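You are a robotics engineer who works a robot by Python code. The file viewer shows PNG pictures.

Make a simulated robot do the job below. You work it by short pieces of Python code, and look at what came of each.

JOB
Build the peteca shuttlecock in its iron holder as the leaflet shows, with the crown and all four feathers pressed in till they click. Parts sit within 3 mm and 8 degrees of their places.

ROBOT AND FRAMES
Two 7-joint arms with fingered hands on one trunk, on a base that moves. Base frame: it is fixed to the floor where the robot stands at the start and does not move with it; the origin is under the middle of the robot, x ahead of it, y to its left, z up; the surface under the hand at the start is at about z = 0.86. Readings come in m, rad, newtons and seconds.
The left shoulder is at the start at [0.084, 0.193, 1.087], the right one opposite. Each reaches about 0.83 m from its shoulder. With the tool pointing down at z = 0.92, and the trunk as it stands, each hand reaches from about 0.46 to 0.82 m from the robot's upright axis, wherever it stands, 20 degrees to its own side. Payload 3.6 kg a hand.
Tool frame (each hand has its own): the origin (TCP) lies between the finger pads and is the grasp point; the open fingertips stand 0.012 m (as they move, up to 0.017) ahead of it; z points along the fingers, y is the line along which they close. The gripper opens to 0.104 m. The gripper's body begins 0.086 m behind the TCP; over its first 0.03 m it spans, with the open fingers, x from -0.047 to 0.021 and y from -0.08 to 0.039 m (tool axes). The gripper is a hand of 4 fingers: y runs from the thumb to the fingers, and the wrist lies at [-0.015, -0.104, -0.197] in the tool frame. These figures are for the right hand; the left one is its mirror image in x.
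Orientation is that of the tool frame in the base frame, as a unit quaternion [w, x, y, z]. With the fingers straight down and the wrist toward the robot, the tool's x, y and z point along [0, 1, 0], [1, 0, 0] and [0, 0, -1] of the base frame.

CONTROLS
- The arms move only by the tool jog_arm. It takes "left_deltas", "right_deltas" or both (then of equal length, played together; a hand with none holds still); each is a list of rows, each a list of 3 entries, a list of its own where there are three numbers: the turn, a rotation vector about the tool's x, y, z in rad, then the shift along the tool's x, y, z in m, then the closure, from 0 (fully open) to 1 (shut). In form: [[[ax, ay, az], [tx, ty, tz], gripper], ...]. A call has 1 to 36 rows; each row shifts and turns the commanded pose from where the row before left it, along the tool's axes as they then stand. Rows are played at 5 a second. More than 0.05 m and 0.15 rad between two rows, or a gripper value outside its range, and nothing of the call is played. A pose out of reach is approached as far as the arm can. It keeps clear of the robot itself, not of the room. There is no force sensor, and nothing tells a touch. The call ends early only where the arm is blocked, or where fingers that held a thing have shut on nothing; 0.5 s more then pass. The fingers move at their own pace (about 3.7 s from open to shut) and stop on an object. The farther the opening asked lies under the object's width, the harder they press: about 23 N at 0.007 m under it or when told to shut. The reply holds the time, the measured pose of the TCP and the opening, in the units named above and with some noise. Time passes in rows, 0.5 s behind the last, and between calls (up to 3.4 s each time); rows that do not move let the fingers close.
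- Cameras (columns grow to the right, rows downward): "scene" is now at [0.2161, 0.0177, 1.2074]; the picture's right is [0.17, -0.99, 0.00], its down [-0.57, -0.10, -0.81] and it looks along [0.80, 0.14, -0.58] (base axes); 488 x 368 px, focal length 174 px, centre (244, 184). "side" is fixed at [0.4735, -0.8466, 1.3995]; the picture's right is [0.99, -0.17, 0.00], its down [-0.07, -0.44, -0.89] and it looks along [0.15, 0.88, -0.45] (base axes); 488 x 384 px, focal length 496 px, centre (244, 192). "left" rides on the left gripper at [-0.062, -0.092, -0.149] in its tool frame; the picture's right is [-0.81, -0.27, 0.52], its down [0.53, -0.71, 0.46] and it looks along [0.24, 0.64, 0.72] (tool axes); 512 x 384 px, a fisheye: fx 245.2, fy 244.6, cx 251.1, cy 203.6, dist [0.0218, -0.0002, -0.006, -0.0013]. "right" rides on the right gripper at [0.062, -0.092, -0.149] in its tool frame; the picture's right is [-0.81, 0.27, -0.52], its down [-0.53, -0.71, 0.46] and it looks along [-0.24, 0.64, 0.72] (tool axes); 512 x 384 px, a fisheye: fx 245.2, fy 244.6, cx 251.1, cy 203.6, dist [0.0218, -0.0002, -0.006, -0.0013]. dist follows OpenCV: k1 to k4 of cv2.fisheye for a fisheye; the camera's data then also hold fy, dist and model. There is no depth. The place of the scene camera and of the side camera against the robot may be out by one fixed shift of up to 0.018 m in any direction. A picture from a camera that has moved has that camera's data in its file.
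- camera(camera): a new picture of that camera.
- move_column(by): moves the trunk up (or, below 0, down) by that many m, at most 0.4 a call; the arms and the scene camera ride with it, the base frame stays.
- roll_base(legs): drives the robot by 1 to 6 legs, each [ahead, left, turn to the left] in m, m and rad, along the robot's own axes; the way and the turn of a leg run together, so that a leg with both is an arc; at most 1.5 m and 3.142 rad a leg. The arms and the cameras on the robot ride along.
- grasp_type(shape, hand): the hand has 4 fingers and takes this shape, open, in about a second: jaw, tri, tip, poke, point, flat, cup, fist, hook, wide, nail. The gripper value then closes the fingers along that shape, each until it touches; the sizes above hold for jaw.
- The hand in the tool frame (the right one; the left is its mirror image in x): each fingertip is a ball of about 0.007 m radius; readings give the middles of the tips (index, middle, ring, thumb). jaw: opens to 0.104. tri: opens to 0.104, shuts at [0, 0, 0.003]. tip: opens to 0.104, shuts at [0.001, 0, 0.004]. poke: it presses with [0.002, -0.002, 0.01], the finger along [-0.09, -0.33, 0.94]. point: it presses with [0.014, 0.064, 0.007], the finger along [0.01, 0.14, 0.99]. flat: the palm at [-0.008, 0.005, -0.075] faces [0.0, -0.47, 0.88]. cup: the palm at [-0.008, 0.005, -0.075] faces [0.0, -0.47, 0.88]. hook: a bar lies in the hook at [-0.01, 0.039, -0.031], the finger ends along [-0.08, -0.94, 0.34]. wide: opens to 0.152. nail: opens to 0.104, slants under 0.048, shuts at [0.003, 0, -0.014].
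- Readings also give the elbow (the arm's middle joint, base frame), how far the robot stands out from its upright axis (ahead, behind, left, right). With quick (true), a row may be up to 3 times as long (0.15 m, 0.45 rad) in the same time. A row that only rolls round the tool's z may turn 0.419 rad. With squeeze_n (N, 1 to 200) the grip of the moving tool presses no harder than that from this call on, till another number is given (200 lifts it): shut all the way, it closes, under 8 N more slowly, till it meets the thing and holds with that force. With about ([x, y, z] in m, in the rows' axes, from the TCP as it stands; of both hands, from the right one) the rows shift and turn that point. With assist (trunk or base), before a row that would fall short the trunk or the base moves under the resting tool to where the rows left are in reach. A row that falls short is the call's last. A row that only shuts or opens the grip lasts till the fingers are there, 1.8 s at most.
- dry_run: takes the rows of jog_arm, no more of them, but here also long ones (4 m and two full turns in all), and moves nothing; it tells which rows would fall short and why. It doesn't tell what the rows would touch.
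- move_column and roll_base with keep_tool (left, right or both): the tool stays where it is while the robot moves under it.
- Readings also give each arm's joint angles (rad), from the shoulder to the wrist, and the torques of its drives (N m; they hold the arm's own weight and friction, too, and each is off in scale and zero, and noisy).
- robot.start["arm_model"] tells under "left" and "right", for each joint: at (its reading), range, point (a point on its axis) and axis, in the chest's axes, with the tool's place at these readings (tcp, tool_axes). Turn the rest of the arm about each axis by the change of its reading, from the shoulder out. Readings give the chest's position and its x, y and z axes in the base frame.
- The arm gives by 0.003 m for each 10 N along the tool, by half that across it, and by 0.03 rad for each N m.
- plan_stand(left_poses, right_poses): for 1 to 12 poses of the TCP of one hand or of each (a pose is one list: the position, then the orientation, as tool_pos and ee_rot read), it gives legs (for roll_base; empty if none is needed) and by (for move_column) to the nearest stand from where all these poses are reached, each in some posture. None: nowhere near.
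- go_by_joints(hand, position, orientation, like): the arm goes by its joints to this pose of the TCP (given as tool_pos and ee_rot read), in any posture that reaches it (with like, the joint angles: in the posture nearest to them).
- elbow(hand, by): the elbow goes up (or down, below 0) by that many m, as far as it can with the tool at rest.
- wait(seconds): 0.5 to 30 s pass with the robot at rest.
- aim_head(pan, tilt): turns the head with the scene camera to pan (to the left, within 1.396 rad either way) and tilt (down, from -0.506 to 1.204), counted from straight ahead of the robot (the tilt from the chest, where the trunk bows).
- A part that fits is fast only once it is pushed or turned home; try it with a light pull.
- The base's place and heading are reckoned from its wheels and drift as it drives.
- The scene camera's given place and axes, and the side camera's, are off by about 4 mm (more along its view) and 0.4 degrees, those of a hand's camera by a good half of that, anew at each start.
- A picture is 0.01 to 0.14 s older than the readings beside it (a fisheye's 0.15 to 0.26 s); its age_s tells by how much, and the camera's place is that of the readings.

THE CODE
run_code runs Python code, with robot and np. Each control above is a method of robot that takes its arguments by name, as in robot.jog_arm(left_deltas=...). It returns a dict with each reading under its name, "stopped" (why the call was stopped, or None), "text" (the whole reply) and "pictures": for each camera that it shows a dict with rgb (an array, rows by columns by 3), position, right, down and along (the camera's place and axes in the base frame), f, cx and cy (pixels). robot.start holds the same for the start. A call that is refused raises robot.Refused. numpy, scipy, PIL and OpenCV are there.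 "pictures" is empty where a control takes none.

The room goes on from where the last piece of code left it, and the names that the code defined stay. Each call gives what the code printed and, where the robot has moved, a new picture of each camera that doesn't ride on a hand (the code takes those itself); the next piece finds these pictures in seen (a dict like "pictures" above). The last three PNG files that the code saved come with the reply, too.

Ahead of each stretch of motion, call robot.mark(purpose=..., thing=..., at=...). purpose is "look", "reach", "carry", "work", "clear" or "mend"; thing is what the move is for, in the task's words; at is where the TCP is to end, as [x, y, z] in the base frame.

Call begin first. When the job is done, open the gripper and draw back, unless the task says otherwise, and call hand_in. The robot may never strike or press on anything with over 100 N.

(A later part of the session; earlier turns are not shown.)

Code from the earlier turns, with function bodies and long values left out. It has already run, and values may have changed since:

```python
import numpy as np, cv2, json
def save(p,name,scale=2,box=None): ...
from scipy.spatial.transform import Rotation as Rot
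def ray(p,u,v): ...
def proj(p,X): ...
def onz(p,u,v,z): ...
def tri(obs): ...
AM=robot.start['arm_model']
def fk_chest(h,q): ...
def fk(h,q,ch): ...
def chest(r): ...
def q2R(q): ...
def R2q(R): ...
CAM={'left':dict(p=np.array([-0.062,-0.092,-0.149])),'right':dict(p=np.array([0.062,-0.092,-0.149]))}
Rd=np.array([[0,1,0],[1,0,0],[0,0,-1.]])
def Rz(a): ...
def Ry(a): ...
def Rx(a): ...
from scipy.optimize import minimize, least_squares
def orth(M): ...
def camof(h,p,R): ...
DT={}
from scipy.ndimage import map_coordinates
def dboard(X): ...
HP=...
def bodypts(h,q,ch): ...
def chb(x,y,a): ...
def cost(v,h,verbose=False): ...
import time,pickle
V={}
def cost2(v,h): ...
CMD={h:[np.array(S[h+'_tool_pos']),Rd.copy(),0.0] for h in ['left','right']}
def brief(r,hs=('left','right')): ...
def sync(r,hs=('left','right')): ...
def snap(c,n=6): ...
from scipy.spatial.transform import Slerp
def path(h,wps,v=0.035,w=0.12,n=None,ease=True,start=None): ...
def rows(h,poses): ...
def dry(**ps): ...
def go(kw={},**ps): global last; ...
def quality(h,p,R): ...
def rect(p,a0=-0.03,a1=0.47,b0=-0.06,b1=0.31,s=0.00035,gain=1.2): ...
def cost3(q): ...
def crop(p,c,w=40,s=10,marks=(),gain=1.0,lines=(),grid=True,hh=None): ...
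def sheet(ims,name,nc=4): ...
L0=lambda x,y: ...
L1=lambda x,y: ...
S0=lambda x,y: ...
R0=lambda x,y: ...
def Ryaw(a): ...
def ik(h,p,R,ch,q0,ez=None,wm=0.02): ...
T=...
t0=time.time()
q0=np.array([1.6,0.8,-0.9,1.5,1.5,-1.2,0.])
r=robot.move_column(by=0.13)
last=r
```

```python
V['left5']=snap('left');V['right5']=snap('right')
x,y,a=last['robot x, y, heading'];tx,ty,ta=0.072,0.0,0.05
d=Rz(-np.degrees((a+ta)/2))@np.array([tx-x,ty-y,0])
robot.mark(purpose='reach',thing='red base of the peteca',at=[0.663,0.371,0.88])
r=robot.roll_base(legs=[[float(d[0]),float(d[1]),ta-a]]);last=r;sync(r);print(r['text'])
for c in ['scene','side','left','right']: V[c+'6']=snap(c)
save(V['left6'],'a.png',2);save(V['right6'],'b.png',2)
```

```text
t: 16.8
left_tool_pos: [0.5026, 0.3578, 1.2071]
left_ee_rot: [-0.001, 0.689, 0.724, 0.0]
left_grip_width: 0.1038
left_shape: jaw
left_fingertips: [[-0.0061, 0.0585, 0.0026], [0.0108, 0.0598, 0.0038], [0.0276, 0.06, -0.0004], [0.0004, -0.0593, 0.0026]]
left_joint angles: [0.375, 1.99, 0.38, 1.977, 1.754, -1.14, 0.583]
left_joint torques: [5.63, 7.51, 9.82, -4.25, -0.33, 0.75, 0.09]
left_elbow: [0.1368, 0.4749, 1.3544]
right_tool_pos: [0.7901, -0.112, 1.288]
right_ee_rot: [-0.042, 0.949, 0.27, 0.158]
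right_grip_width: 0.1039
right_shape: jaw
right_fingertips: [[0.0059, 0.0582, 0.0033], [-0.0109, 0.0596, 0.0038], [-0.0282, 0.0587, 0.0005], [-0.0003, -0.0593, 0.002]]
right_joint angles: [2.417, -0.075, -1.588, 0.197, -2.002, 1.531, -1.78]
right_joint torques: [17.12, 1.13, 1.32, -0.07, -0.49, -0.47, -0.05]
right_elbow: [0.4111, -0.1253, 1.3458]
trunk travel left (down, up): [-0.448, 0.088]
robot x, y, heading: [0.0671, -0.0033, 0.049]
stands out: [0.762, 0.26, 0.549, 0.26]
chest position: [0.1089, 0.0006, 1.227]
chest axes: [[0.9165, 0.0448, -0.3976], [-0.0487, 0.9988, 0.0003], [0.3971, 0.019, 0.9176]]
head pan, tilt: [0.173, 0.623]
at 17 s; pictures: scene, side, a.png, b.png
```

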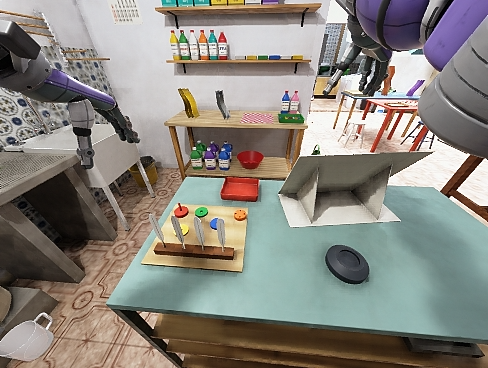

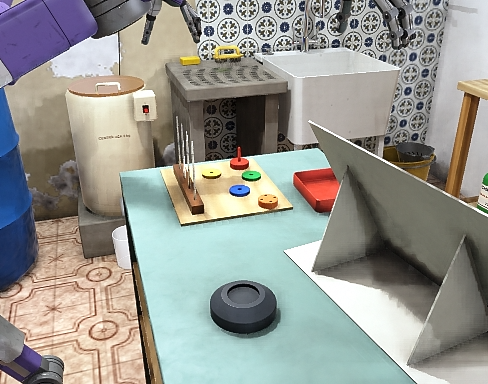

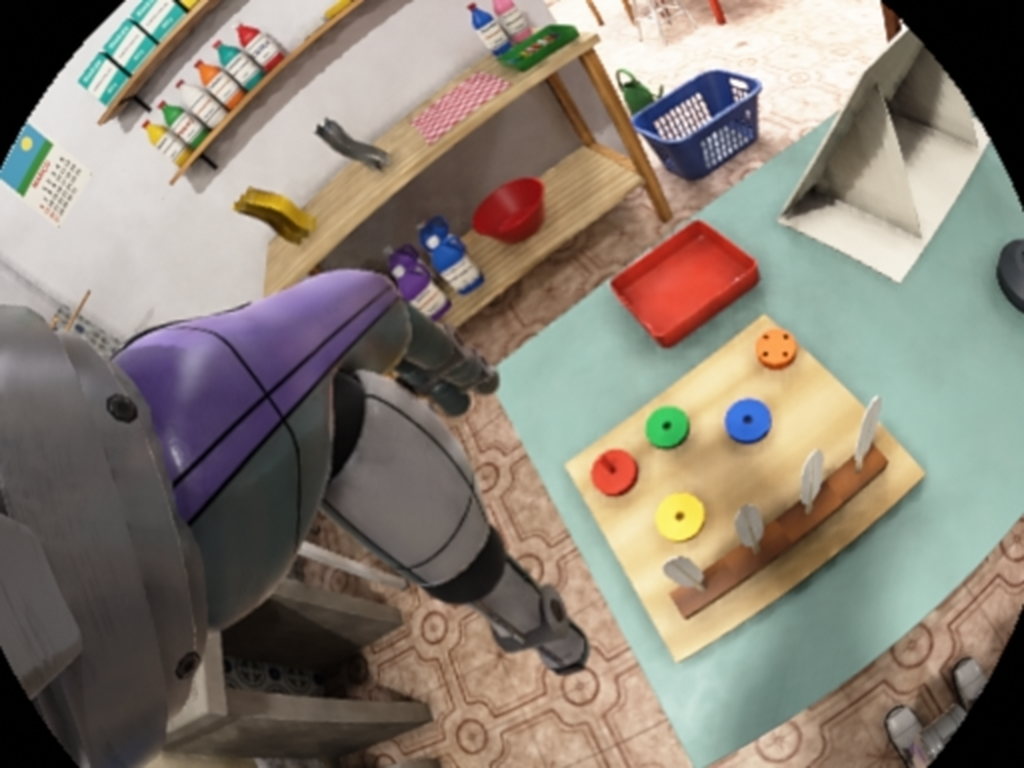

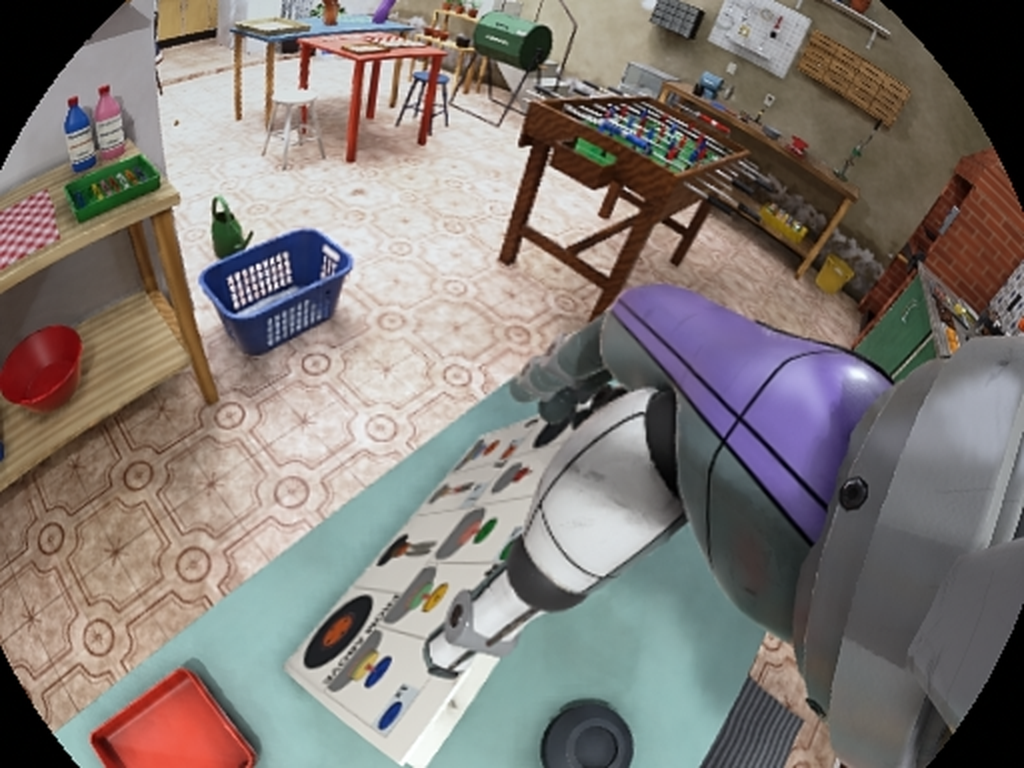

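```python
HC=np.array([0.578,-0.2,0.89])
print(onz(V['right6'],587/2,748/2,0.895))
CH=chest(last)
Gh=np.array([HC+[dx,dy,dz] for dx,dy in [(0.03,-0.03),(-0.03,0.03)] for dz in [-0.02,0.05,0.12,0.2]])
so=V['side6']['position']
def dline(X,a,b):
    d=(b-a)/np.linalg.norm(b-a);w=X-a;return np.linalg.norm(w-np.outer(w@d,d),axis=1)
qn=np.array(last['right_joint angles'])
def costp(q,verbose=False):
    X,r_,p,R=bodypts('right',q,CH);c=camof('right',p,R)
    uv=proj(c,Gh);vis=map_coordinates(DT['right'],[uv[:,1]+400,uv[:,0]+400],order=1,mode='nearest')
    dh=np.linalg.norm(X[:,:2]-HC[:2],axis=1)-r_;dz=X[:,2]-r_-0.865
    ds=np.minimum(dline(X,so,HC+[0,0,0.01]),dline(X,so,HC+[0,0,0.07]))-r_
    dst=-((X[:,:2]-[0.691,-0.045])@[0.965,0.262])-r_
    v=HC+[0,0,0.04]-c['position'];az=np.degrees(np.arctan2(v[1],v[0]));el=np.degrees(np.arcsin(-v[2]/np.linalg.norm(v)))
    J=10*np.linalg.norm(v)+0.0004*(az-70)**2+0.001*(el-30)**2+0.003*np.mean(np.minimum(vis-25,0)**2)+3000*(np.sum(np.minimum(dh-0.165,0)**2)+np.sum(np.minimum(dz-0.05,0)**2)+np.sum(np.minimum(ds-0.025,0)**2)+np.sum(np.minimum(dst-0.06,0)**2))+0.01*np.sum((q-qn)**2)
    if verbose: print('J',J,'dist',np.linalg.norm(v),'az',az,'el',el,'vis',vis.min(),dh.min(),dz.min(),ds.min(),dst.min(),'tcp',p,'elbow',fk('right',q,CH)[2][3],'\n',R)
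    return J
b=[(lo+0.2,hi-0.2) for lo,hi in AM['right']['range']]
outs=[]
for q0 in [[1.5,0.9,-1.2,1.8,-1.5,1.2,-2.4],[1.0,0.6,-0.6,1.8,-1.5,1.2,-2.0],[1.2,0.6,-0.6,1.6,-0.8,1.2,-2.6]]:
    o=minimize(costp,q0,bounds=b,method='SLSQP',options=dict(maxiter=200));print(o.x);costp(o.x,True);outs.append(o)
```

```text
[ 0.5883 -0.1875  0.895 ]
[-0.9519  1.9901 -2.3543  2.3133  2.6618 -1.8071 -2.6632]
J 9.20164506628558 dist 0.7452135203953713 az 19.602844427128737 el 42.92189363975512 vis 18.251083 0.3464426365754278 0.29399021999999997 0.2252988841047282 0.4770916768841324 tcp [ 0.1169 -0.2109  1.3921] elbow [ 0.2523 -0.479   1.2616] 
 [[ 0.6347  0.7577  0.1518]
 [-0.3778  0.1328  0.9162]
 [ 0.6742 -0.6389  0.3705]]
[-0.7848  2.3002 -0.2486  1.3596  0.4634  1.7921 -2.4974]
J 3.2966608758967375 dist 0.27637439220500937 az 77.75807573646061 el 14.946987977045447 vis 18.528837 0.16329727774241698 0.05313219838012784 0.049164869563104355 0.26266216660887376 tcp [ 0.4227 -0.3038  1.0099] elbow [ 0.3467 -0.4183  1.2672] 
 [[ 0.9006 -0.4343 -0.0194]
 [ 0.1924  0.3579  0.9137]
 [-0.3899 -0.8266  0.4058]]
[-0.271   0.7938  0.5992  2.0546 -0.8997  1.3643 -1.6181]
J 3.398011875361365 dist 0.3012556451820218 az 50.62979369350975 el 26.80685789408177 vis 17.273296 0.1632742237048622 0.06610659112756234 0.12551283454955836 0.3059981438250841 tcp [ 0.3791 -0.2286  1.0261] elbow [ 0.0368 -0.43    1.0428] 
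 [[ 0.9731  0.2153  0.082 ]
 [-0.1543  0.3445  0.926 ]
 [ 0.1711 -0.9138  0.3684]]
at 17 s; pictures: none, as the robot has not moved
```

```python
def hp_(p,R):
    X=np.vstack([HP,[[-0.015,-0.104,-0.197],[-0.015,-0.06,-0.13]]]);return p+X@R.T,np.r_[np.full(len(HP),0.01),0.05,0.04]
Gh=np.array([HC+[dx,dy,dz] for dx,dy in [(0.025,-0.02),(-0.025,0.02)] for dz in [-0.01,0.05,0.12,0.19]])
def costc(v_,verbose=False):
    p=v_[:3]/10;R=Rz(np.degrees(v_[3]))@Rot.from_rotvec([v_[4],v_[5],0]).as_matrix()@Rd
    X,r_=hp_(p,R);c=camof('right',p,R)
    uv=proj(c,Gh);vis=map_coordinates(DT['right'],[uv[:,1]+400,uv[:,0]+400],order=1,mode='nearest',output=float)
    dh=np.linalg.norm(X[:,:2]-HC[:2],axis=1)-r_;dz=X[:,2]-r_-0.865
    ds=np.minimum(dline(X,so,HC+[0,0,0.01]),dline(X,so,HC+[0,0,0.07]))-r_
    dst=-((X[:,:2]-[0.691,-0.045])@[0.965,0.262])-r_
    v=HC+[0,0,0.04]-c['position'];az=np.degrees(np.arctan2(v[1],v[0]));el=np.degrees(np.arcsin(-v[2]/np.linalg.norm(v)))
    J=10*np.linalg.norm(v)+0.0004*(az-70)**2+0.002*(el-30)**2+0.003*np.mean(np.minimum(vis-20,0)**2)+3000*(np.sum(np.minimum(dh-0.155,0)**2)+np.sum(np.minimum(dz-0.05,0)**2)+np.sum(np.minimum(ds-0.025,0)**2)+np.sum(np.minimum(dst-0.06,0)**2))+0.5*(v_[4]**2+v_[5]**2)
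    if verbose: print('J',J,'dist',np.linalg.norm(v),'az',az,'el',el,'vis',vis,dh.min(),dz.min(),ds.min(),dst.min(),'tcp',p,'cam',c['position'],'\n',R);return p,R
    return J
o=minimize(costc,[5.2,-3.8,9.8,0.5,0,-0.35],method='Nelder-Mead',options=dict(maxiter=3000));print(o.x)
pk,Rk=costc(o.x,True)
mid=[0.58,-0.27,1.23]
Rm=Slerp([0,1],Rot.from_matrix([CMD['right'][1],Rk]))(0.55).as_matrix()
ppR=path('right',[(mid,Rm),(pk,Rk)]);print(len(ppR));dry(right=ppR)
print([round(float((dboard(hp_(x[0],x[1])[0])-hp_(x[0],x[1])[1]).min()),3) for x in ppR])
```

```text
[ 5.9468 -3.8501  9.9087  0.2645  0.0003 -0.6192]
J 3.0606828020809784 dist 0.26218130597955563 az 47.14567301639061 el 29.431583221031588 vis [ 69.2654  85.883  108.1355  48.7439  15.2439  26.7949  40.9145  11.989 ] 0.1539757683288653 0.06825886836269823 0.024199694857715663 0.10922089569096294 tcp [ 0.5947 -0.385   0.9909] cam [ 0.4227 -0.3674  1.0588] 
 [[-0.2615  0.7861  0.5601]
 [ 0.9652  0.2128  0.152 ]
 [ 0.0003  0.5803 -0.8144]]
18
every row is in reach
right fingertips at the last pose, as now bent (base frame): [[0.642, -0.366, 1.023], [0.647, -0.382, 1.022], [0.65, -0.399, 1.026], [0.551, -0.397, 0.955]]
[0.14, 0.142, 0.15, 0.161, 0.169, 0.177, 0.185, 0.189, 0.188, 0.182, 0.174, 0.164, 0.156, 0.151, 0.151, 0.16, 0.17, 0.176]
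at 17 s; pictures: scene, side
```

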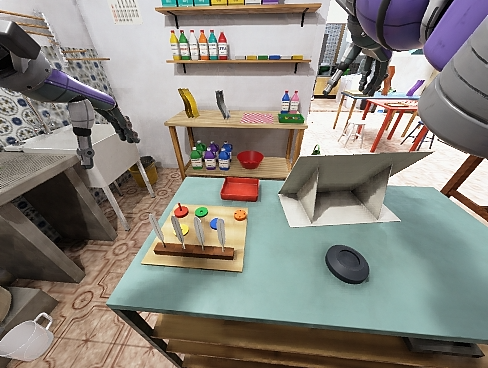

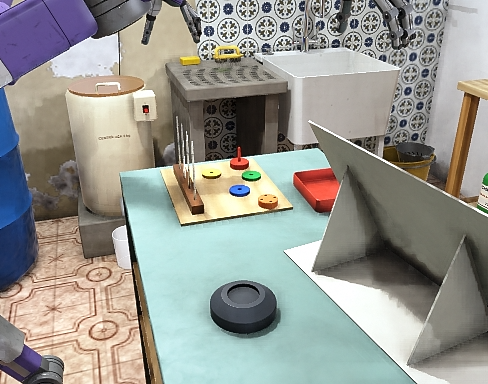

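```python
robot.mark(purpose='clear',thing='leaflet',at=[float(x) for x in pk])
go(right=ppR)
for c in ['side','right','left']: V[c+'7']=snap(c)
save(V['right7'],'a.png',2)
CH=chest(last)
L6=lambda x,y,z:onz(V['left7'],x/2-.5,y/2-.5,z)
print(L6(667,426,0.878),L6(680,516,0.878),L6(748,420,0.878),L6(614,470,0.885),L6(776,347,0.886))
qa=np.array(last['left_joint angles'])
for tgt,yw,ez in [([0.655,0.375,1.08],-45,1.25),([0.655,0.375,1.0],-50,1.2)]:
    qb,e,m=ik('left',np.array(tgt),Ryaw(yw),CH,[1.9,0.9,-1.5,1.1,2.0,-1.0,-1.0],ez=ez);print(qb,e,m)
    for s in np.linspace(0,1,7):
        p_,R_,pts,_=fk('left',qa+(qb-qa)*s,CH);print(p_,R_[:,2],pts[3])
```

```text
t 21.0 stopped None base [0.0669, -0.0032, 0.049] chest [0.108, 0.0008, 1.2264]
right [0.5956, -0.3835, 0.9916] err mm [0.9 1.5 0.7] deg [-0.01 -0.16  0.1 ] w 0.104 q [2.592, 1.735, -2.52, 1.899, -2.882, 0.026, -2.033] tau [5.06, -8.02, 8.36, 1.12, 0.15, -0.45, -0.02]
["right joints allow a turn about the tool's z of: [0.0, -0.175]"]
[0.6855 0.2976 0.878 ] [0.5861 0.3286 0.878 ] [0.6424 0.2188 0.878 ] [0.6659 0.3709 0.885 ] [0.6963 0.1472 0.886 ]
[ 2.076   0.9664 -1.526   1.0617  2.0022 -1.2305 -0.786 ] 7.268562178019036e-06 0.7766706183778562
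[0.5036 0.3575 1.2077] [ 0.001  -0.0005 -1.    ] [0.1346 0.4759 1.3544]
[0.4965 0.4327 1.1862] [ 0.0175 -0.1212 -0.9925] [0.1108 0.4961 1.3017]
[0.5025 0.4665 1.1406] [ 0.015  -0.2373 -0.9713] [0.1173 0.5061 1.2474]
[0.5289 0.4609 1.0927] [-0.011  -0.3075 -0.9515] [0.151  0.5053 1.2057]
[0.5693 0.4297 1.0611] [-0.0456 -0.2991 -0.9532] [0.2026 0.494  1.188 ]
[0.6135 0.3943 1.0551] [-0.0538 -0.1953 -0.9793] [0.2586 0.473  1.1995]
[0.655 0.375 1.08 ] [ 0.  0. -1.] [0.3052 0.4437 1.2389]
[ 1.8269  0.9389 -1.3569  1.0096  1.9604 -1.1925 -0.9555] 6.722600079928147e-06 0.8146466357717497
[0.5036 0.3575 1.2077] [ 0.001  -0.0005 -1.    ] [0.1346 0.4759 1.3544]
[0.4997 0.4345 1.1813] [ 0.0122 -0.105  -0.9944] [0.1143 0.4964 1.3007]
[0.5053 0.4735 1.1287] [ 0.0061 -0.2033 -0.9791] [0.1205 0.5063 1.245 ]
[0.5284 0.4735 1.0694] [-0.0185 -0.2631 -0.9646] [0.1514 0.5049 1.1989]
[0.5658 0.4447 1.0216] [-0.0482 -0.2568 -0.9653] [0.2003 0.4925 1.1719]
[0.6097 0.4054 0.9964] [-0.0534 -0.1687 -0.9842] [0.2572 0.47   1.1696]
[0.655 0.375 1.   ] [ 0.  0. -1.] [0.311  0.4388 1.1928]
at 21 s; pictures: scene, side, a.png
```

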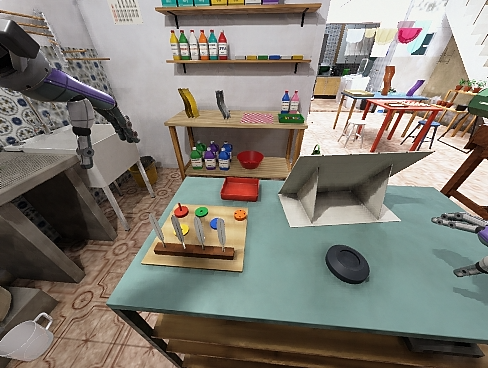

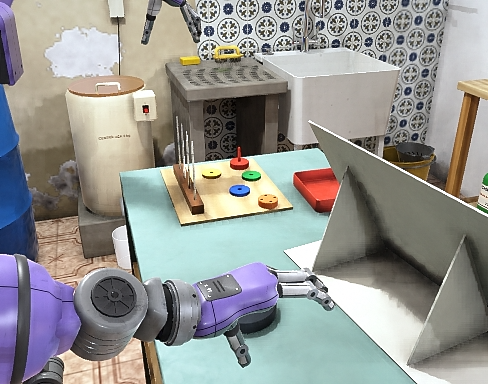

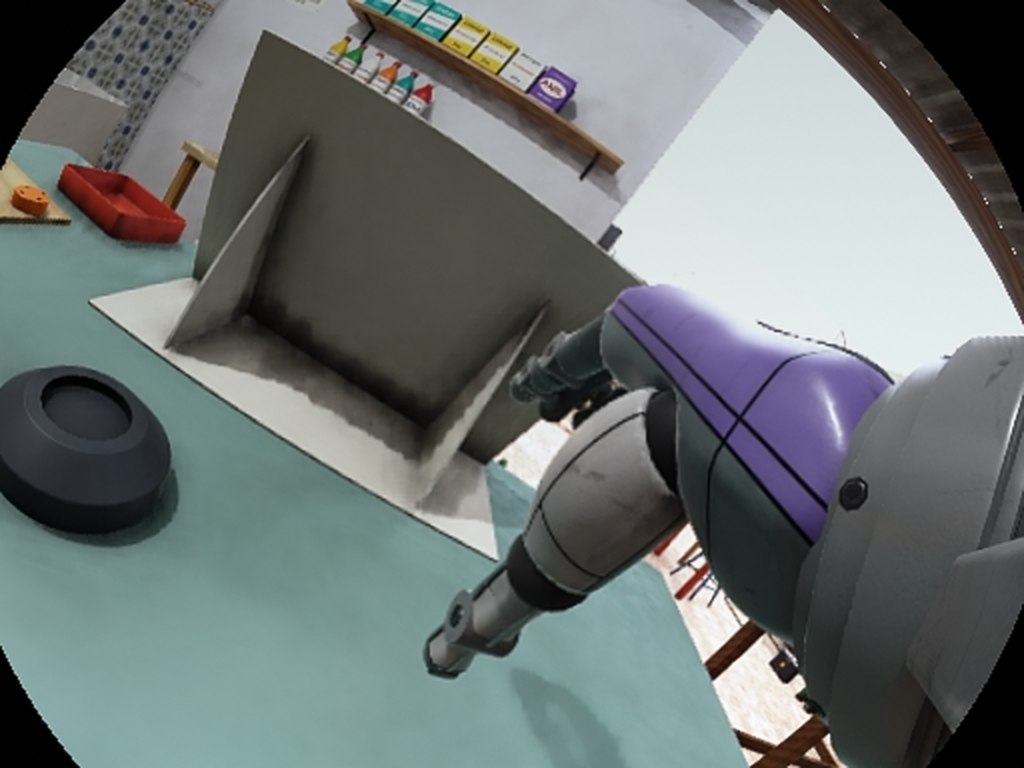

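```python
tgt=[0.66,0.372,1.07]
qb,e,m=ik('left',np.array(tgt),Ryaw(-45),CH,[1.9,0.9,-1.5,1.1,2.0,-1.0,-1.0],ez=1.26)
robot.mark(purpose='reach',thing='red base of the peteca',at=[0.666,0.371,0.882])
r=robot.go_by_joints(hand='left',position=tgt,orientation=R2q(Ryaw(-45)),like=[float(x) for x in qb]);last=r
CMD['left']=[np.array(tgt),Ryaw(-45),0.0];brief(r)
r=robot.grasp_type(shape='tri',hand='left');last=r;print(r['text']);brief(r)
for c in ['side','right','left']: V[c+'8']=snap(c)
save(V['left8'],'a.png',2.5)
```

```text
t 24.4 stopped None base [0.067, -0.0032, 0.049] chest [0.1082, 0.0007, 1.2261]
left [0.66, 0.3728, 1.0698] err mm [ 0.   0.8 -0.2] deg [-0.21 -0.09  0.03] w 0.1038 q [2.059, 0.951, -1.532, 1.044, 2.012, -1.21, -0.801] tau [10.76, -0.01, 9.74, 0.47, 0.48, 0.65, 0.09]
right [0.5957, -0.3837, 0.9914] err mm [1.  1.3 0.5] deg [-0.05 -0.09 -0.07] w 0.104 q [2.587, 1.735, -2.513, 1.899, -2.873, 0.028, -2.04] tau [5.81, -8.49, 7.97, 1.16, 0.0, -0.59, 0.03]
t: 25.3
left_tool_pos: [0.6598, 0.3724, 1.0699]
left_ee_rot: [0.002, 0.924, 0.383, 0.0]
left_grip_width: 0.1021
left_shape: tri
left_fingertips: [[-0.0101, 0.0583, 0.0033], [0.0089, 0.0598, 0.004], [0.0253, -0.0081, -0.0509], [0.0004, -0.0593, 0.0026]]
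left_joint angles: [2.058, 0.953, -1.531, 1.047, 2.011, -1.208, -0.799]
left_joint torques: [10.93, 0.08, 9.2, 0.11, 0.5, 0.6, 0.08]
left_elbow: [0.3081, 0.4422, 1.2357]
right_tool_pos: [0.5957, -0.3838, 0.9915]
right_ee_rot: [0.186, 0.579, 0.756, 0.242]
right_grip_width: 0.104
right_shape: jaw
right_fingertips: [[0.0059, 0.0582, 0.0033], [-0.0109, 0.0596, 0.0038], [-0.0282, 0.0587, 0.0005], [-0.0003, -0.0593, 0.002]]
right_joint angles: [2.587, 1.735, -2.513, 1.899, -2.873, 0.028, -2.04]
right_joint torques: [5.27, -8.45, 8.26, 1.32, 0.1, -0.41, 0.01]
right_elbow: [0.1376, -0.5024, 1.178]
trunk travel left (down, up): [-0.448, 0.088]
robot x, y, heading: [0.067, -0.0032, 0.049]
stands out: [0.673, 0.26, 0.527, 0.583]
chest position: [0.1082, 0.0007, 1.2261]
chest axes: [[0.916, 0.0447, -0.3986], [-0.0487, 0.9988, 0.0], [0.3982, 0.0194, 0.9171]]
head pan, tilt: [0.173, 0.623]
t 25.3 stopped None base [0.067, -0.0032, 0.049] chest [0.1082, 0.0007, 1.2261]
left [0.6598, 0.3724, 1.0699] err mm [-0.2  0.4 -0.1] deg [-0.21 -0.09  0.03] w 0.1021 q [2.058, 0.953, -1.531, 1.047, 2.011, -1.208, -0.799] tau [10.93, 0.08, 9.2, 0.11, 0.5, 0.6, 0.08]
right [0.5957, -0.3838, 0.9915] err mm [1.  1.2 0.6] deg [-0.05 -0.09 -0.07] w 0.104 q [2.587, 1.735, -2.513, 1.899, -2.873, 0.028, -2.04] tau [5.27, -8.45, 8.26, 1.32, 0.1, -0.41, 0.01]
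at 25 s; pictures: scene, side, a.png
```

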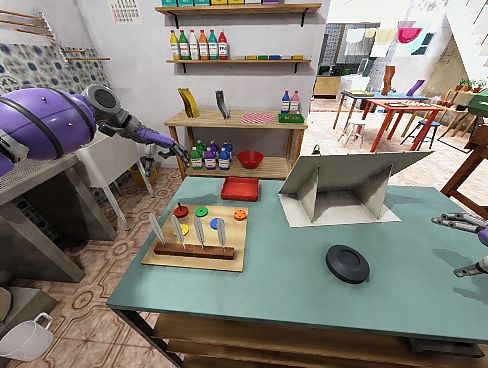

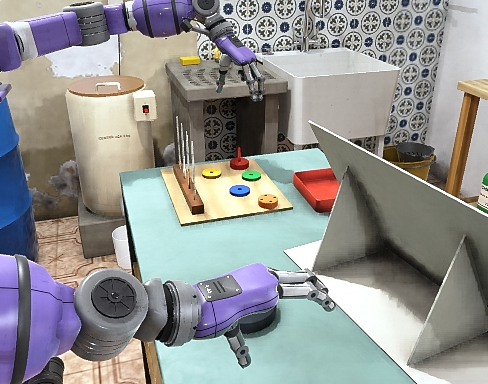

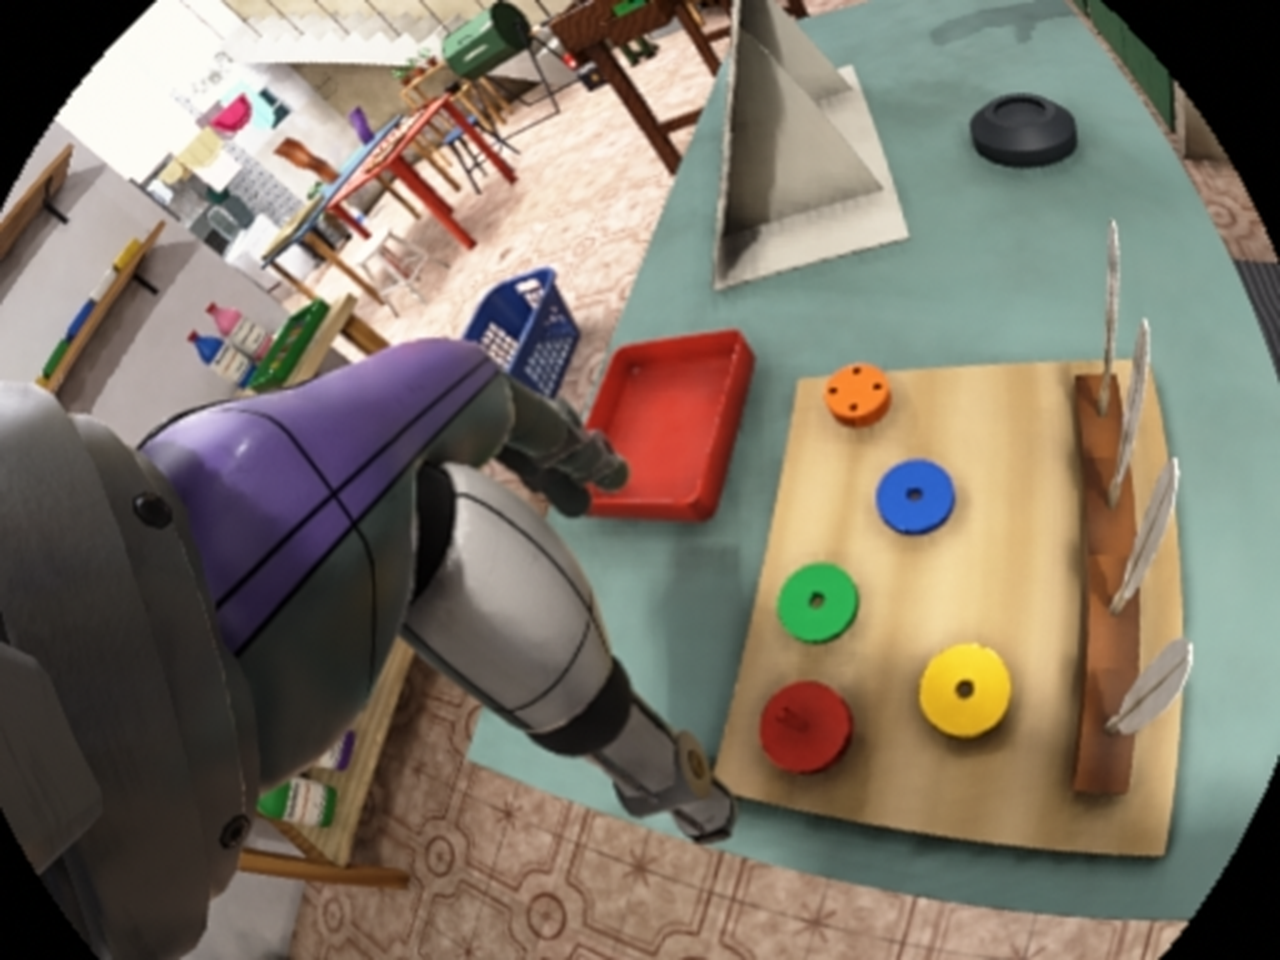

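```python
def samp(p,uv):
    uv=np.asarray(uv,np.float32)
    return np.stack([map_coordinates(p['f32'][...,k],[uv[...,1],uv[...,0]],order=1,mode='nearest') for k in range(3)],-1)
def rays(p,uv):
    uv=np.atleast_2d(uv)
    if p.get('model')=='fisheye':
        x,y=(uv[:,0]-p['cx'])/p['f'],(uv[:,1]-p['cy'])/p['fy'];td=np.hypot(x,y);th=td.copy();k=p['dist']
        for _ in range(12): th=td/(1+k[0]*th**2+k[1]*th**4+k[2]*th**6+k[3]*th**8)
        s=np.sin(th)/np.maximum(td,1e-9);d=np.stack([x*s,y*s,np.cos(th)],1)
    else:
        d=np.stack([(uv[:,0]-p['cx'])/p['f'],(uv[:,1]-p['cy'])/p['f'],np.ones(len(uv))],1);d/=np.linalg.norm(d,axis=1)[:,None]
    return d@np.stack([p['right'],p['down'],p['along']])
def circ(c,r,ang,A=np.eye(3)):
    return np.asarray(c)+r*(np.outer(np.cos(ang),A[:,0])+np.outer(np.sin(ang),A[:,1]))
def edges(p,uv,nrm,L=3.0,minc=25):
    s=np.arange(-L-2,L+2.01,0.125)
    prof=samp(p,uv[:,None,:]+s[None,:,None]*nrm[:,None,:])
    M=np.array([[.299,.587,.114],[-.169*.6,-.331*.6,.5*.6],[.5*.6,-.419*.6,-.081*.6]]);prof=prof@M.T
    from scipy.ndimage import gaussian_filter1d
    g=np.linalg.norm(gaussian_filter1d(prof,5,axis=1,order=1),axis=2)*8
    g[:,np.abs(s)>L]=0;k=g.argmax(1);gm=g.max(1)
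    ok=(gm>minc/2.5)&(np.abs(s[k])<L-0.1)
    return uv+s[k][:,None]*nrm,ok
def circ_edges(p,c,r,which,n=48,L=3.0,A=np.eye(3),minc=25,mask=True,cam=None):
    cam=cam or p
    v=(cam['position']-c)@A;a0=np.arctan2(v[1],v[0]);hd=np.hypot(v[0],v[1]);half=np.arccos(min(r/hd,1))
    ang=np.linspace(-np.pi,np.pi,n,endpoint=False)
    if which=='far': ang=ang[np.abs(ang)>half+0.05]
    elif which=='near': ang=ang[np.abs(ang)<half-0.05]
    ang=ang+a0
    if len(ang)<2: return np.zeros(0),np.zeros((0,2)),np.zeros((0,2))
    uv=proj(cam,circ(c,r,ang,A));t=proj(cam,circ(c,r,ang+0.01,A))-uv;t/=np.linalg.norm(t,axis=1)[:,None];nrm=np.stack([t[:,1],-t[:,0]],1)
    e,ok=edges(p,uv,nrm,L,minc)
    ok&=(uv[:,0]>3)&(uv[:,0]<p['rgb'].shape[1]-4)&(uv[:,1]>3)&(uv[:,1]<p['rgb'].shape[0]-4)
    if mask and p['cam'] in DT: ok&=map_coordinates(DT[p['cam']],[uv[:,1]+400,uv[:,0]+400],order=1)>4
    return ang[ok],e[ok],nrm[ok]
CAL={'left':np.zeros(6),'right':np.zeros(6)}
def Rc_(p): return np.stack([p['right'],p['down'],p['along']],1)
def adj(p,cal=None,dv=None,base=None):
    """camera with hand-eye correction (tool axes), own perturbation (base axes), base drift"""
    c={k:v for k,v in p.items()};R=orth(Rc_(p)) if 'Ro' not in p else p['Ro'];p['Ro']=R;pos=np.array(p['position'])
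    if p['cam'] in CAL:
        cal=CAL[p['cam']] if cal is None else cal
        Rt=R@CAM[p['cam']]['R'].T if p['cam'] in CAM else np.eye(3)
        pos=pos+Rt@cal[:3];R=Rot.from_rotvec(Rt@cal[3:]).as_matrix()@R
    dv=p.get('dv') if dv is None else dv
    if dv is not None:
        dR=Rot.from_rotvec(dv[3:]).as_matrix()
        piv=pos-(R@CAM[p['cam']]['R'].T)@CAM[p['cam']]['p'] if p['cam'] in CAM else pos
        pos=piv+dv[:3]+dR@(pos-piv);R=dR@R
    base=p.get('base') if base is None else base
    if base is not None:
        B=Rot.from_rotvec([0,0,base[2]]).as_matrix();pos=B@pos+[base[0],base[1],0];R=B@R
    c.update(position=pos,right=R[:,0],down=R[:,1],along=R[:,2]);return c
PART={'green':[0.6855,0.2976,0.025,0.007],'yellow':[0.586,0.3286,0.025,0.007],'blue':[0.6424,0.2188,0.025,0.007],'red':[0.666,0.371,0.025,0.014],'crown':[0.6963,0.1472,0.0225,0.015]}
ZB=0.871
def part_edges(p,k,it=3):
    x,y,r_,t_=PART[k];cam=adj(p);d=np.zeros(2)
    for i in range(it):
        E=[(z,)+circ_edges(p,np.array([x+d[0],y+d[1],ZB+z*t_]),r_,w,L=[4,2.5,2][i],cam=cam) for z,w in [(1,'far'),(0,'near')]]
        E=[e for e in E if len(e[1])>1]
        if sum(len(e[1]) for e in E)<15: return []
        f=lambda dd:np.concatenate([np.sum((proj(cam,circ([x+dd[0],y+dd[1],ZB+z*t_],r_,a))-e)*n,1) for z,a,e,n in E])
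        d=least_squares(f,d,loss='soft_l1',f_scale=0.4,x_scale=0.001).x
    return E
ims=[]
for vn in ['left1','left7','left8']:
    for k in PART:
        E=part_edges(V[vn],k)
        ims.append(crop(V[vn],proj(adj(V[vn]),[*PART[k][:2],ZB+0.005]),48,6,marks=np.vstack([e[2] for e in E]),grid=False))
sheet(ims,'a.png',5)
```

```text
at 25 s; pictures: a.png
```

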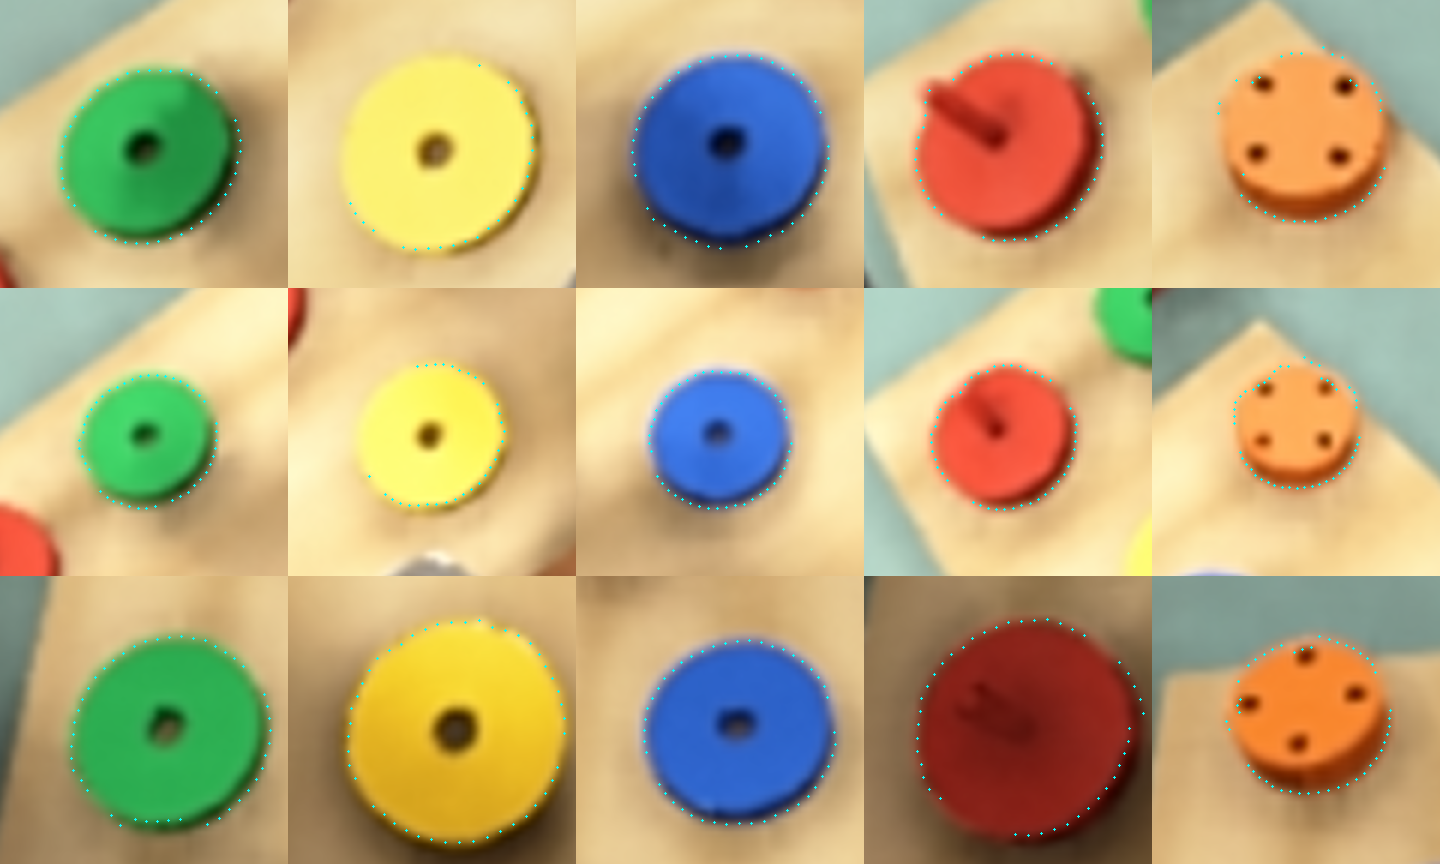

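```python
FEA={1:np.array([0.530,0.157]),2:np.array([0.522,0.2165]),3:np.array([0.514,0.276]),4:np.array([0.507,0.336])}
SPH=[([-0.066,-0.10,-0.158],0.03),([0.015,-0.104,-0.197],0.05),([0.015,-0.07,-0.15],0.04),([0,-0.055,-0.085],0.025),([0,-0.055,-0.03],0.014),([0,-0.05,0.003],0.01),([0.01,0.0,-0.1],0.035),([0.01,0.05,-0.04],0.025),([0,0.05,0.0],0.018)]
def fclear(poses,q=None,ez=None):
    F=np.array([[f[0]+0.012*s*-0.14,f[1]+0.012*s,z] for f in FEA.values() for s in (-1,0,1) for z in np.linspace(0.92,1.035,8)]).reshape(-1,3)
    if not len(F): return
    q=np.array(last['left_joint angles']) if q is None else q;out=[]
    for p_,R_,_ in poses:
        q,e,m=ik('left',p_,R_,chest(last),q,ez=ez or p_[2]+0.23)
        pts=fk('left',q,chest(last))[2]
        C=np.vstack([[p_+R_@np.array(s[0]) for s in SPH],np.linspace(pts[5],pts[3],7)[1:]]);rr=np.r_[[s[1] for s in SPH],[0.055,0.06,0.055,0.045,0.05,0.06]]
        D=np.linalg.norm(C[:,None]-F[None],axis=2).min(1)-rr
        out.append('%d(%d)'%(D.min()*1000,D.argmin()))
    print('feather clearance mm:',' '.join(out))
def gw(w): return 1-w/0.102
fclear([[np.array([0.666,0.371,0.882]),Ryaw(y),0] for y in (-35,-42,-50)])
pp=path('left',[([0.666,0.371,0.95],Ryaw(-43),gw(0.068))],v=0.025);fclear(pp);dry(left=pp)
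go(left=pp);print(last['left_fingertips'],last['left_elbow'])
for c in ['side','left']: V[c+'9']=snap(c)
save(V['left9'],'a.png',2.5);save(V['side9'],'b.png',6,(130,0,310,220))
```

```text
feather clearance mm: 18(0) 28(0) 43(0)
feather clearance mm: 125(5) 124(5) 120(4) 105(0) 84(0) 70(0) 64(0)
every row is in reach
left fingertips at the last pose, as now bent (base frame): [[0.702, 0.325, 0.947], [0.715, 0.337, 0.946], [0.677, 0.395, 1.001], [0.623, 0.411, 0.948]]
t 27.2 stopped None base [0.067, -0.0032, 0.049] chest [0.1079, 0.0007, 1.2266]
left [0.6655, 0.3713, 0.9504] err mm [-0.5  0.3  0.4] deg [-0.09  0.21 -0.33] w 0.0614 q [1.819, 0.925, -1.532, 1.012, 2.03, -0.99, -0.894] tau [11.37, 1.67, 9.19, 0.6, 0.43, 0.59, 0.12]
["left joints allow a turn about the tool's z of: [0.349, -2.793]"]
[[-0.0089, 0.0387, 0.0043], [0.0093, 0.0388, 0.0025], [0.0252, -0.0062, -0.0566], [-0.0003, -0.0339, 0.004]] [0.3118, 0.4374, 1.1863]
at 27 s; pictures: scene, side, a.png, b.png
```

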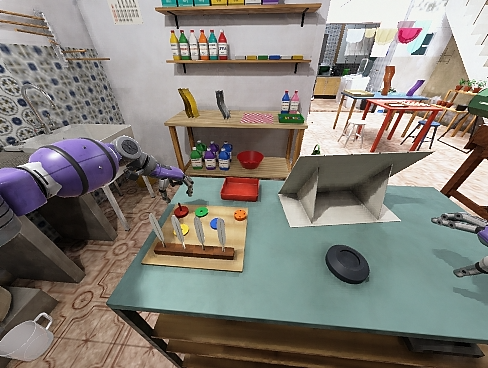

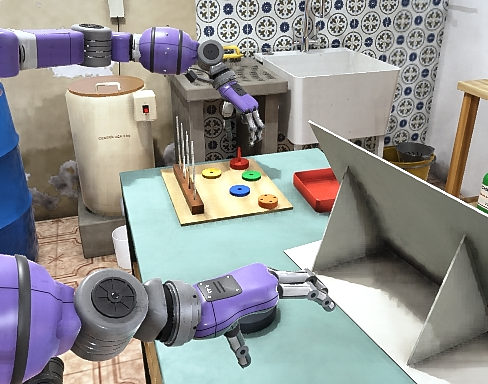

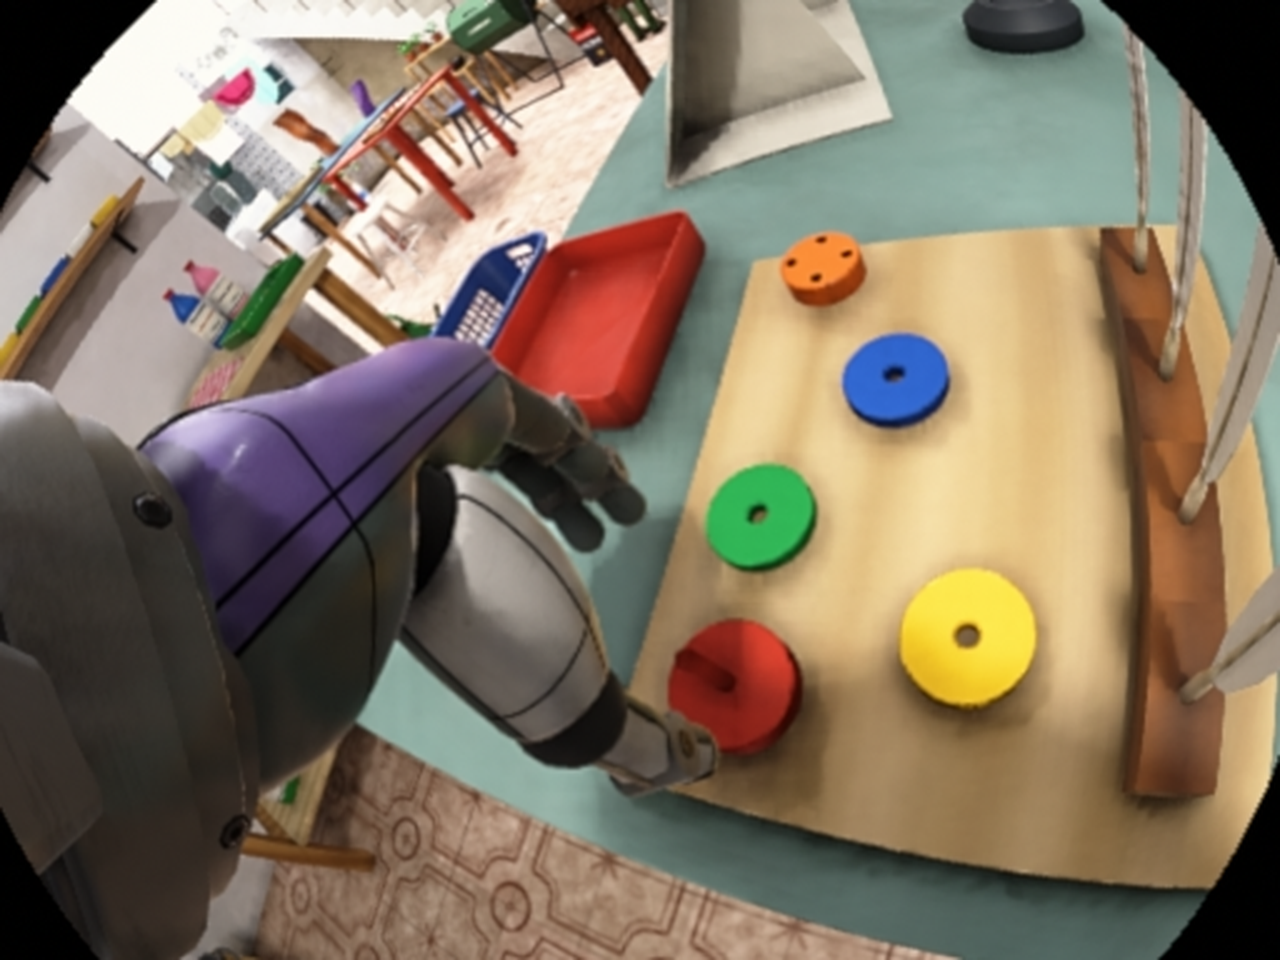

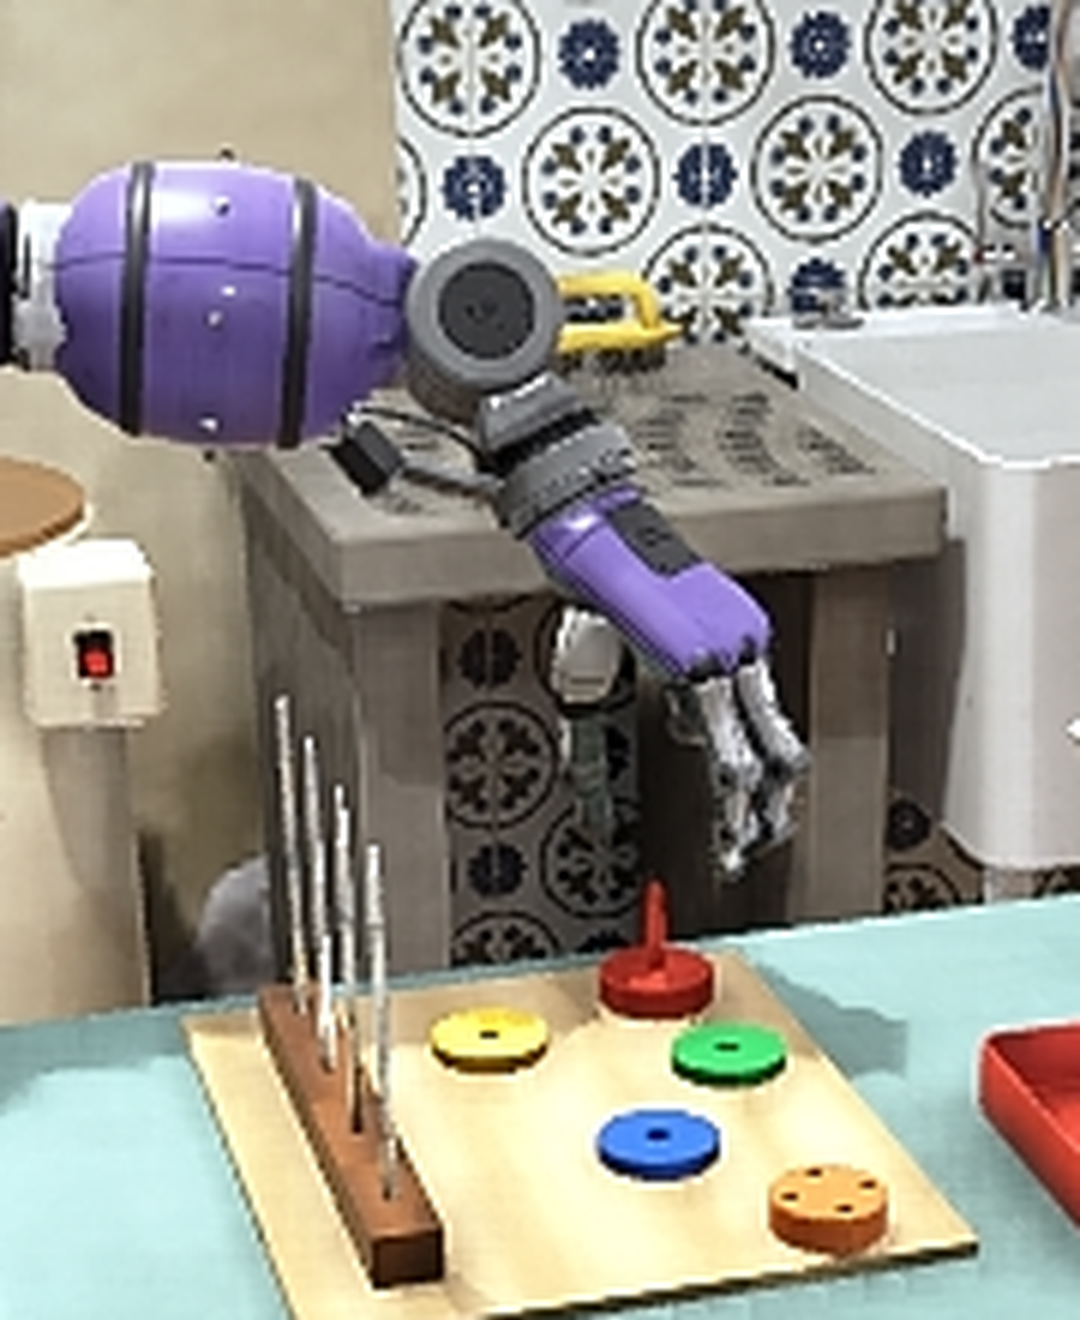

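```python
sift=cv2.SIFT_create(contrastThreshold=0.02)
def feats(p):
    if 'kp' not in p:
        g=cv2.resize(cv2.cvtColor(p['rgb'],cv2.COLOR_RGB2GRAY),None,fx=2,fy=2,interpolation=cv2.INTER_CUBIC)
        m=cv2.resize((DT[p['cam']][400:-400,400:-400]>8).astype(np.uint8),None,fx=2,fy=2,interpolation=cv2.INTER_NEAREST)
        k,d=sift.detectAndCompute(g,m);p['kp']=(np.array([x.pt for x in k])-0.25+.5)/2-.5;p['des']=d;p['ks']=np.array([x.size for x in k])
    return p['kp'],p['des']
def epi(ca,cb,ra,rb):
    da=ra@Rc_(ca).T;db=rb@Rc_(cb).T;t=cb['position']-ca['position'];t=t/np.linalg.norm(t)
    na=np.cross(t,da);nb=np.cross(t,db)
    return 245*np.sum(na*db,1)/np.sqrt(np.sum(na**2,1)+np.sum(nb**2,1))
def lrays(p,uv):
    c=dict(p);c.update(right=np.array([1.,0,0]),down=np.array([0,1.,0]),along=np.array([0,0,1.]));return rays(c,uv)
MT={}
def match(a,b):
    if (a,b) not in MT:
        ka,da=feats(V[a]);kb,db=feats(V[b]);m=cv2.BFMatcher().knnMatch(da,db,k=2)
        m=[x for x,y in m if x.distance<0.7*y.distance and V[a]['ks'][x.queryIdx]<14]
        if len(m)<8: MT[a,b]=None;return None
        u=np.unique(np.array([[*ka[x.queryIdx],*kb[x.trainIdx]] for x in m]),axis=0)
        ra=lrays(V[a],u[:,:2]);rb=lrays(V[b],u[:,2:])
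        ok=np.abs(epi(adj(V[a]),adj(V[b]),ra,rb))<2.5;MT[a,b]=(ra[ok],rb[ok])
    return MT[a,b]
def darkspot(p,uv,rad=3.0):
    Y=p['f32']@np.array([.299,.587,.114],np.float32);uv=np.array(uv,float)
    for i in range(4):
        g=np.arange(-rad,rad+.01,0.25);dx,dy=np.meshgrid(g,g);m=np.hypot(dx,dy)<=rad
        y=map_coordinates(Y,[uv[1]+dy,uv[0]+dx],order=3);hi=np.percentile(y[m],85);lo=y[m].min()
        w=np.clip((hi-y)/(hi-lo)-0.3,0,0.4)*m;uv=uv+[np.sum(w*dx)/w.sum(),np.sum(w*dy)/w.sum()]
    return uv
L9=lambda x,y:(V['left9'],x/2.5-.5,y/2.5-.5)
for xy in [(821,240),(846,254),(816,277),(790,262)]:
    X=onz(*L9(*xy),0.886);print(X,np.degrees(np.arctan2(X[1]-0.1472,X[0]-0.6963)))
views=['left0','left1','left5','left7','left8','left9']
for i,a in enumerate(views): print(a,[0 if match(a,b_) is None else len(match(a,b_)[0]) for b_ in views[i+1:]])
```

```text
[0.6985 0.1285 0.886 ] -83.38394376489862
[0.6801 0.1419 0.886 ] -161.94119160784695
[0.6933 0.1599 0.886 ] 103.49517884848551
[0.7129 0.1464 0.886 ] -2.638493437076264
left0 [299, 257, 371, 19, 19]
left1 [307, 289, 10, 8]
left5 [453, 26, 9]
left7 [40, 28]
left8 [355]
left9 []
at 27 s; pictures: none, as the robot has not moved
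```

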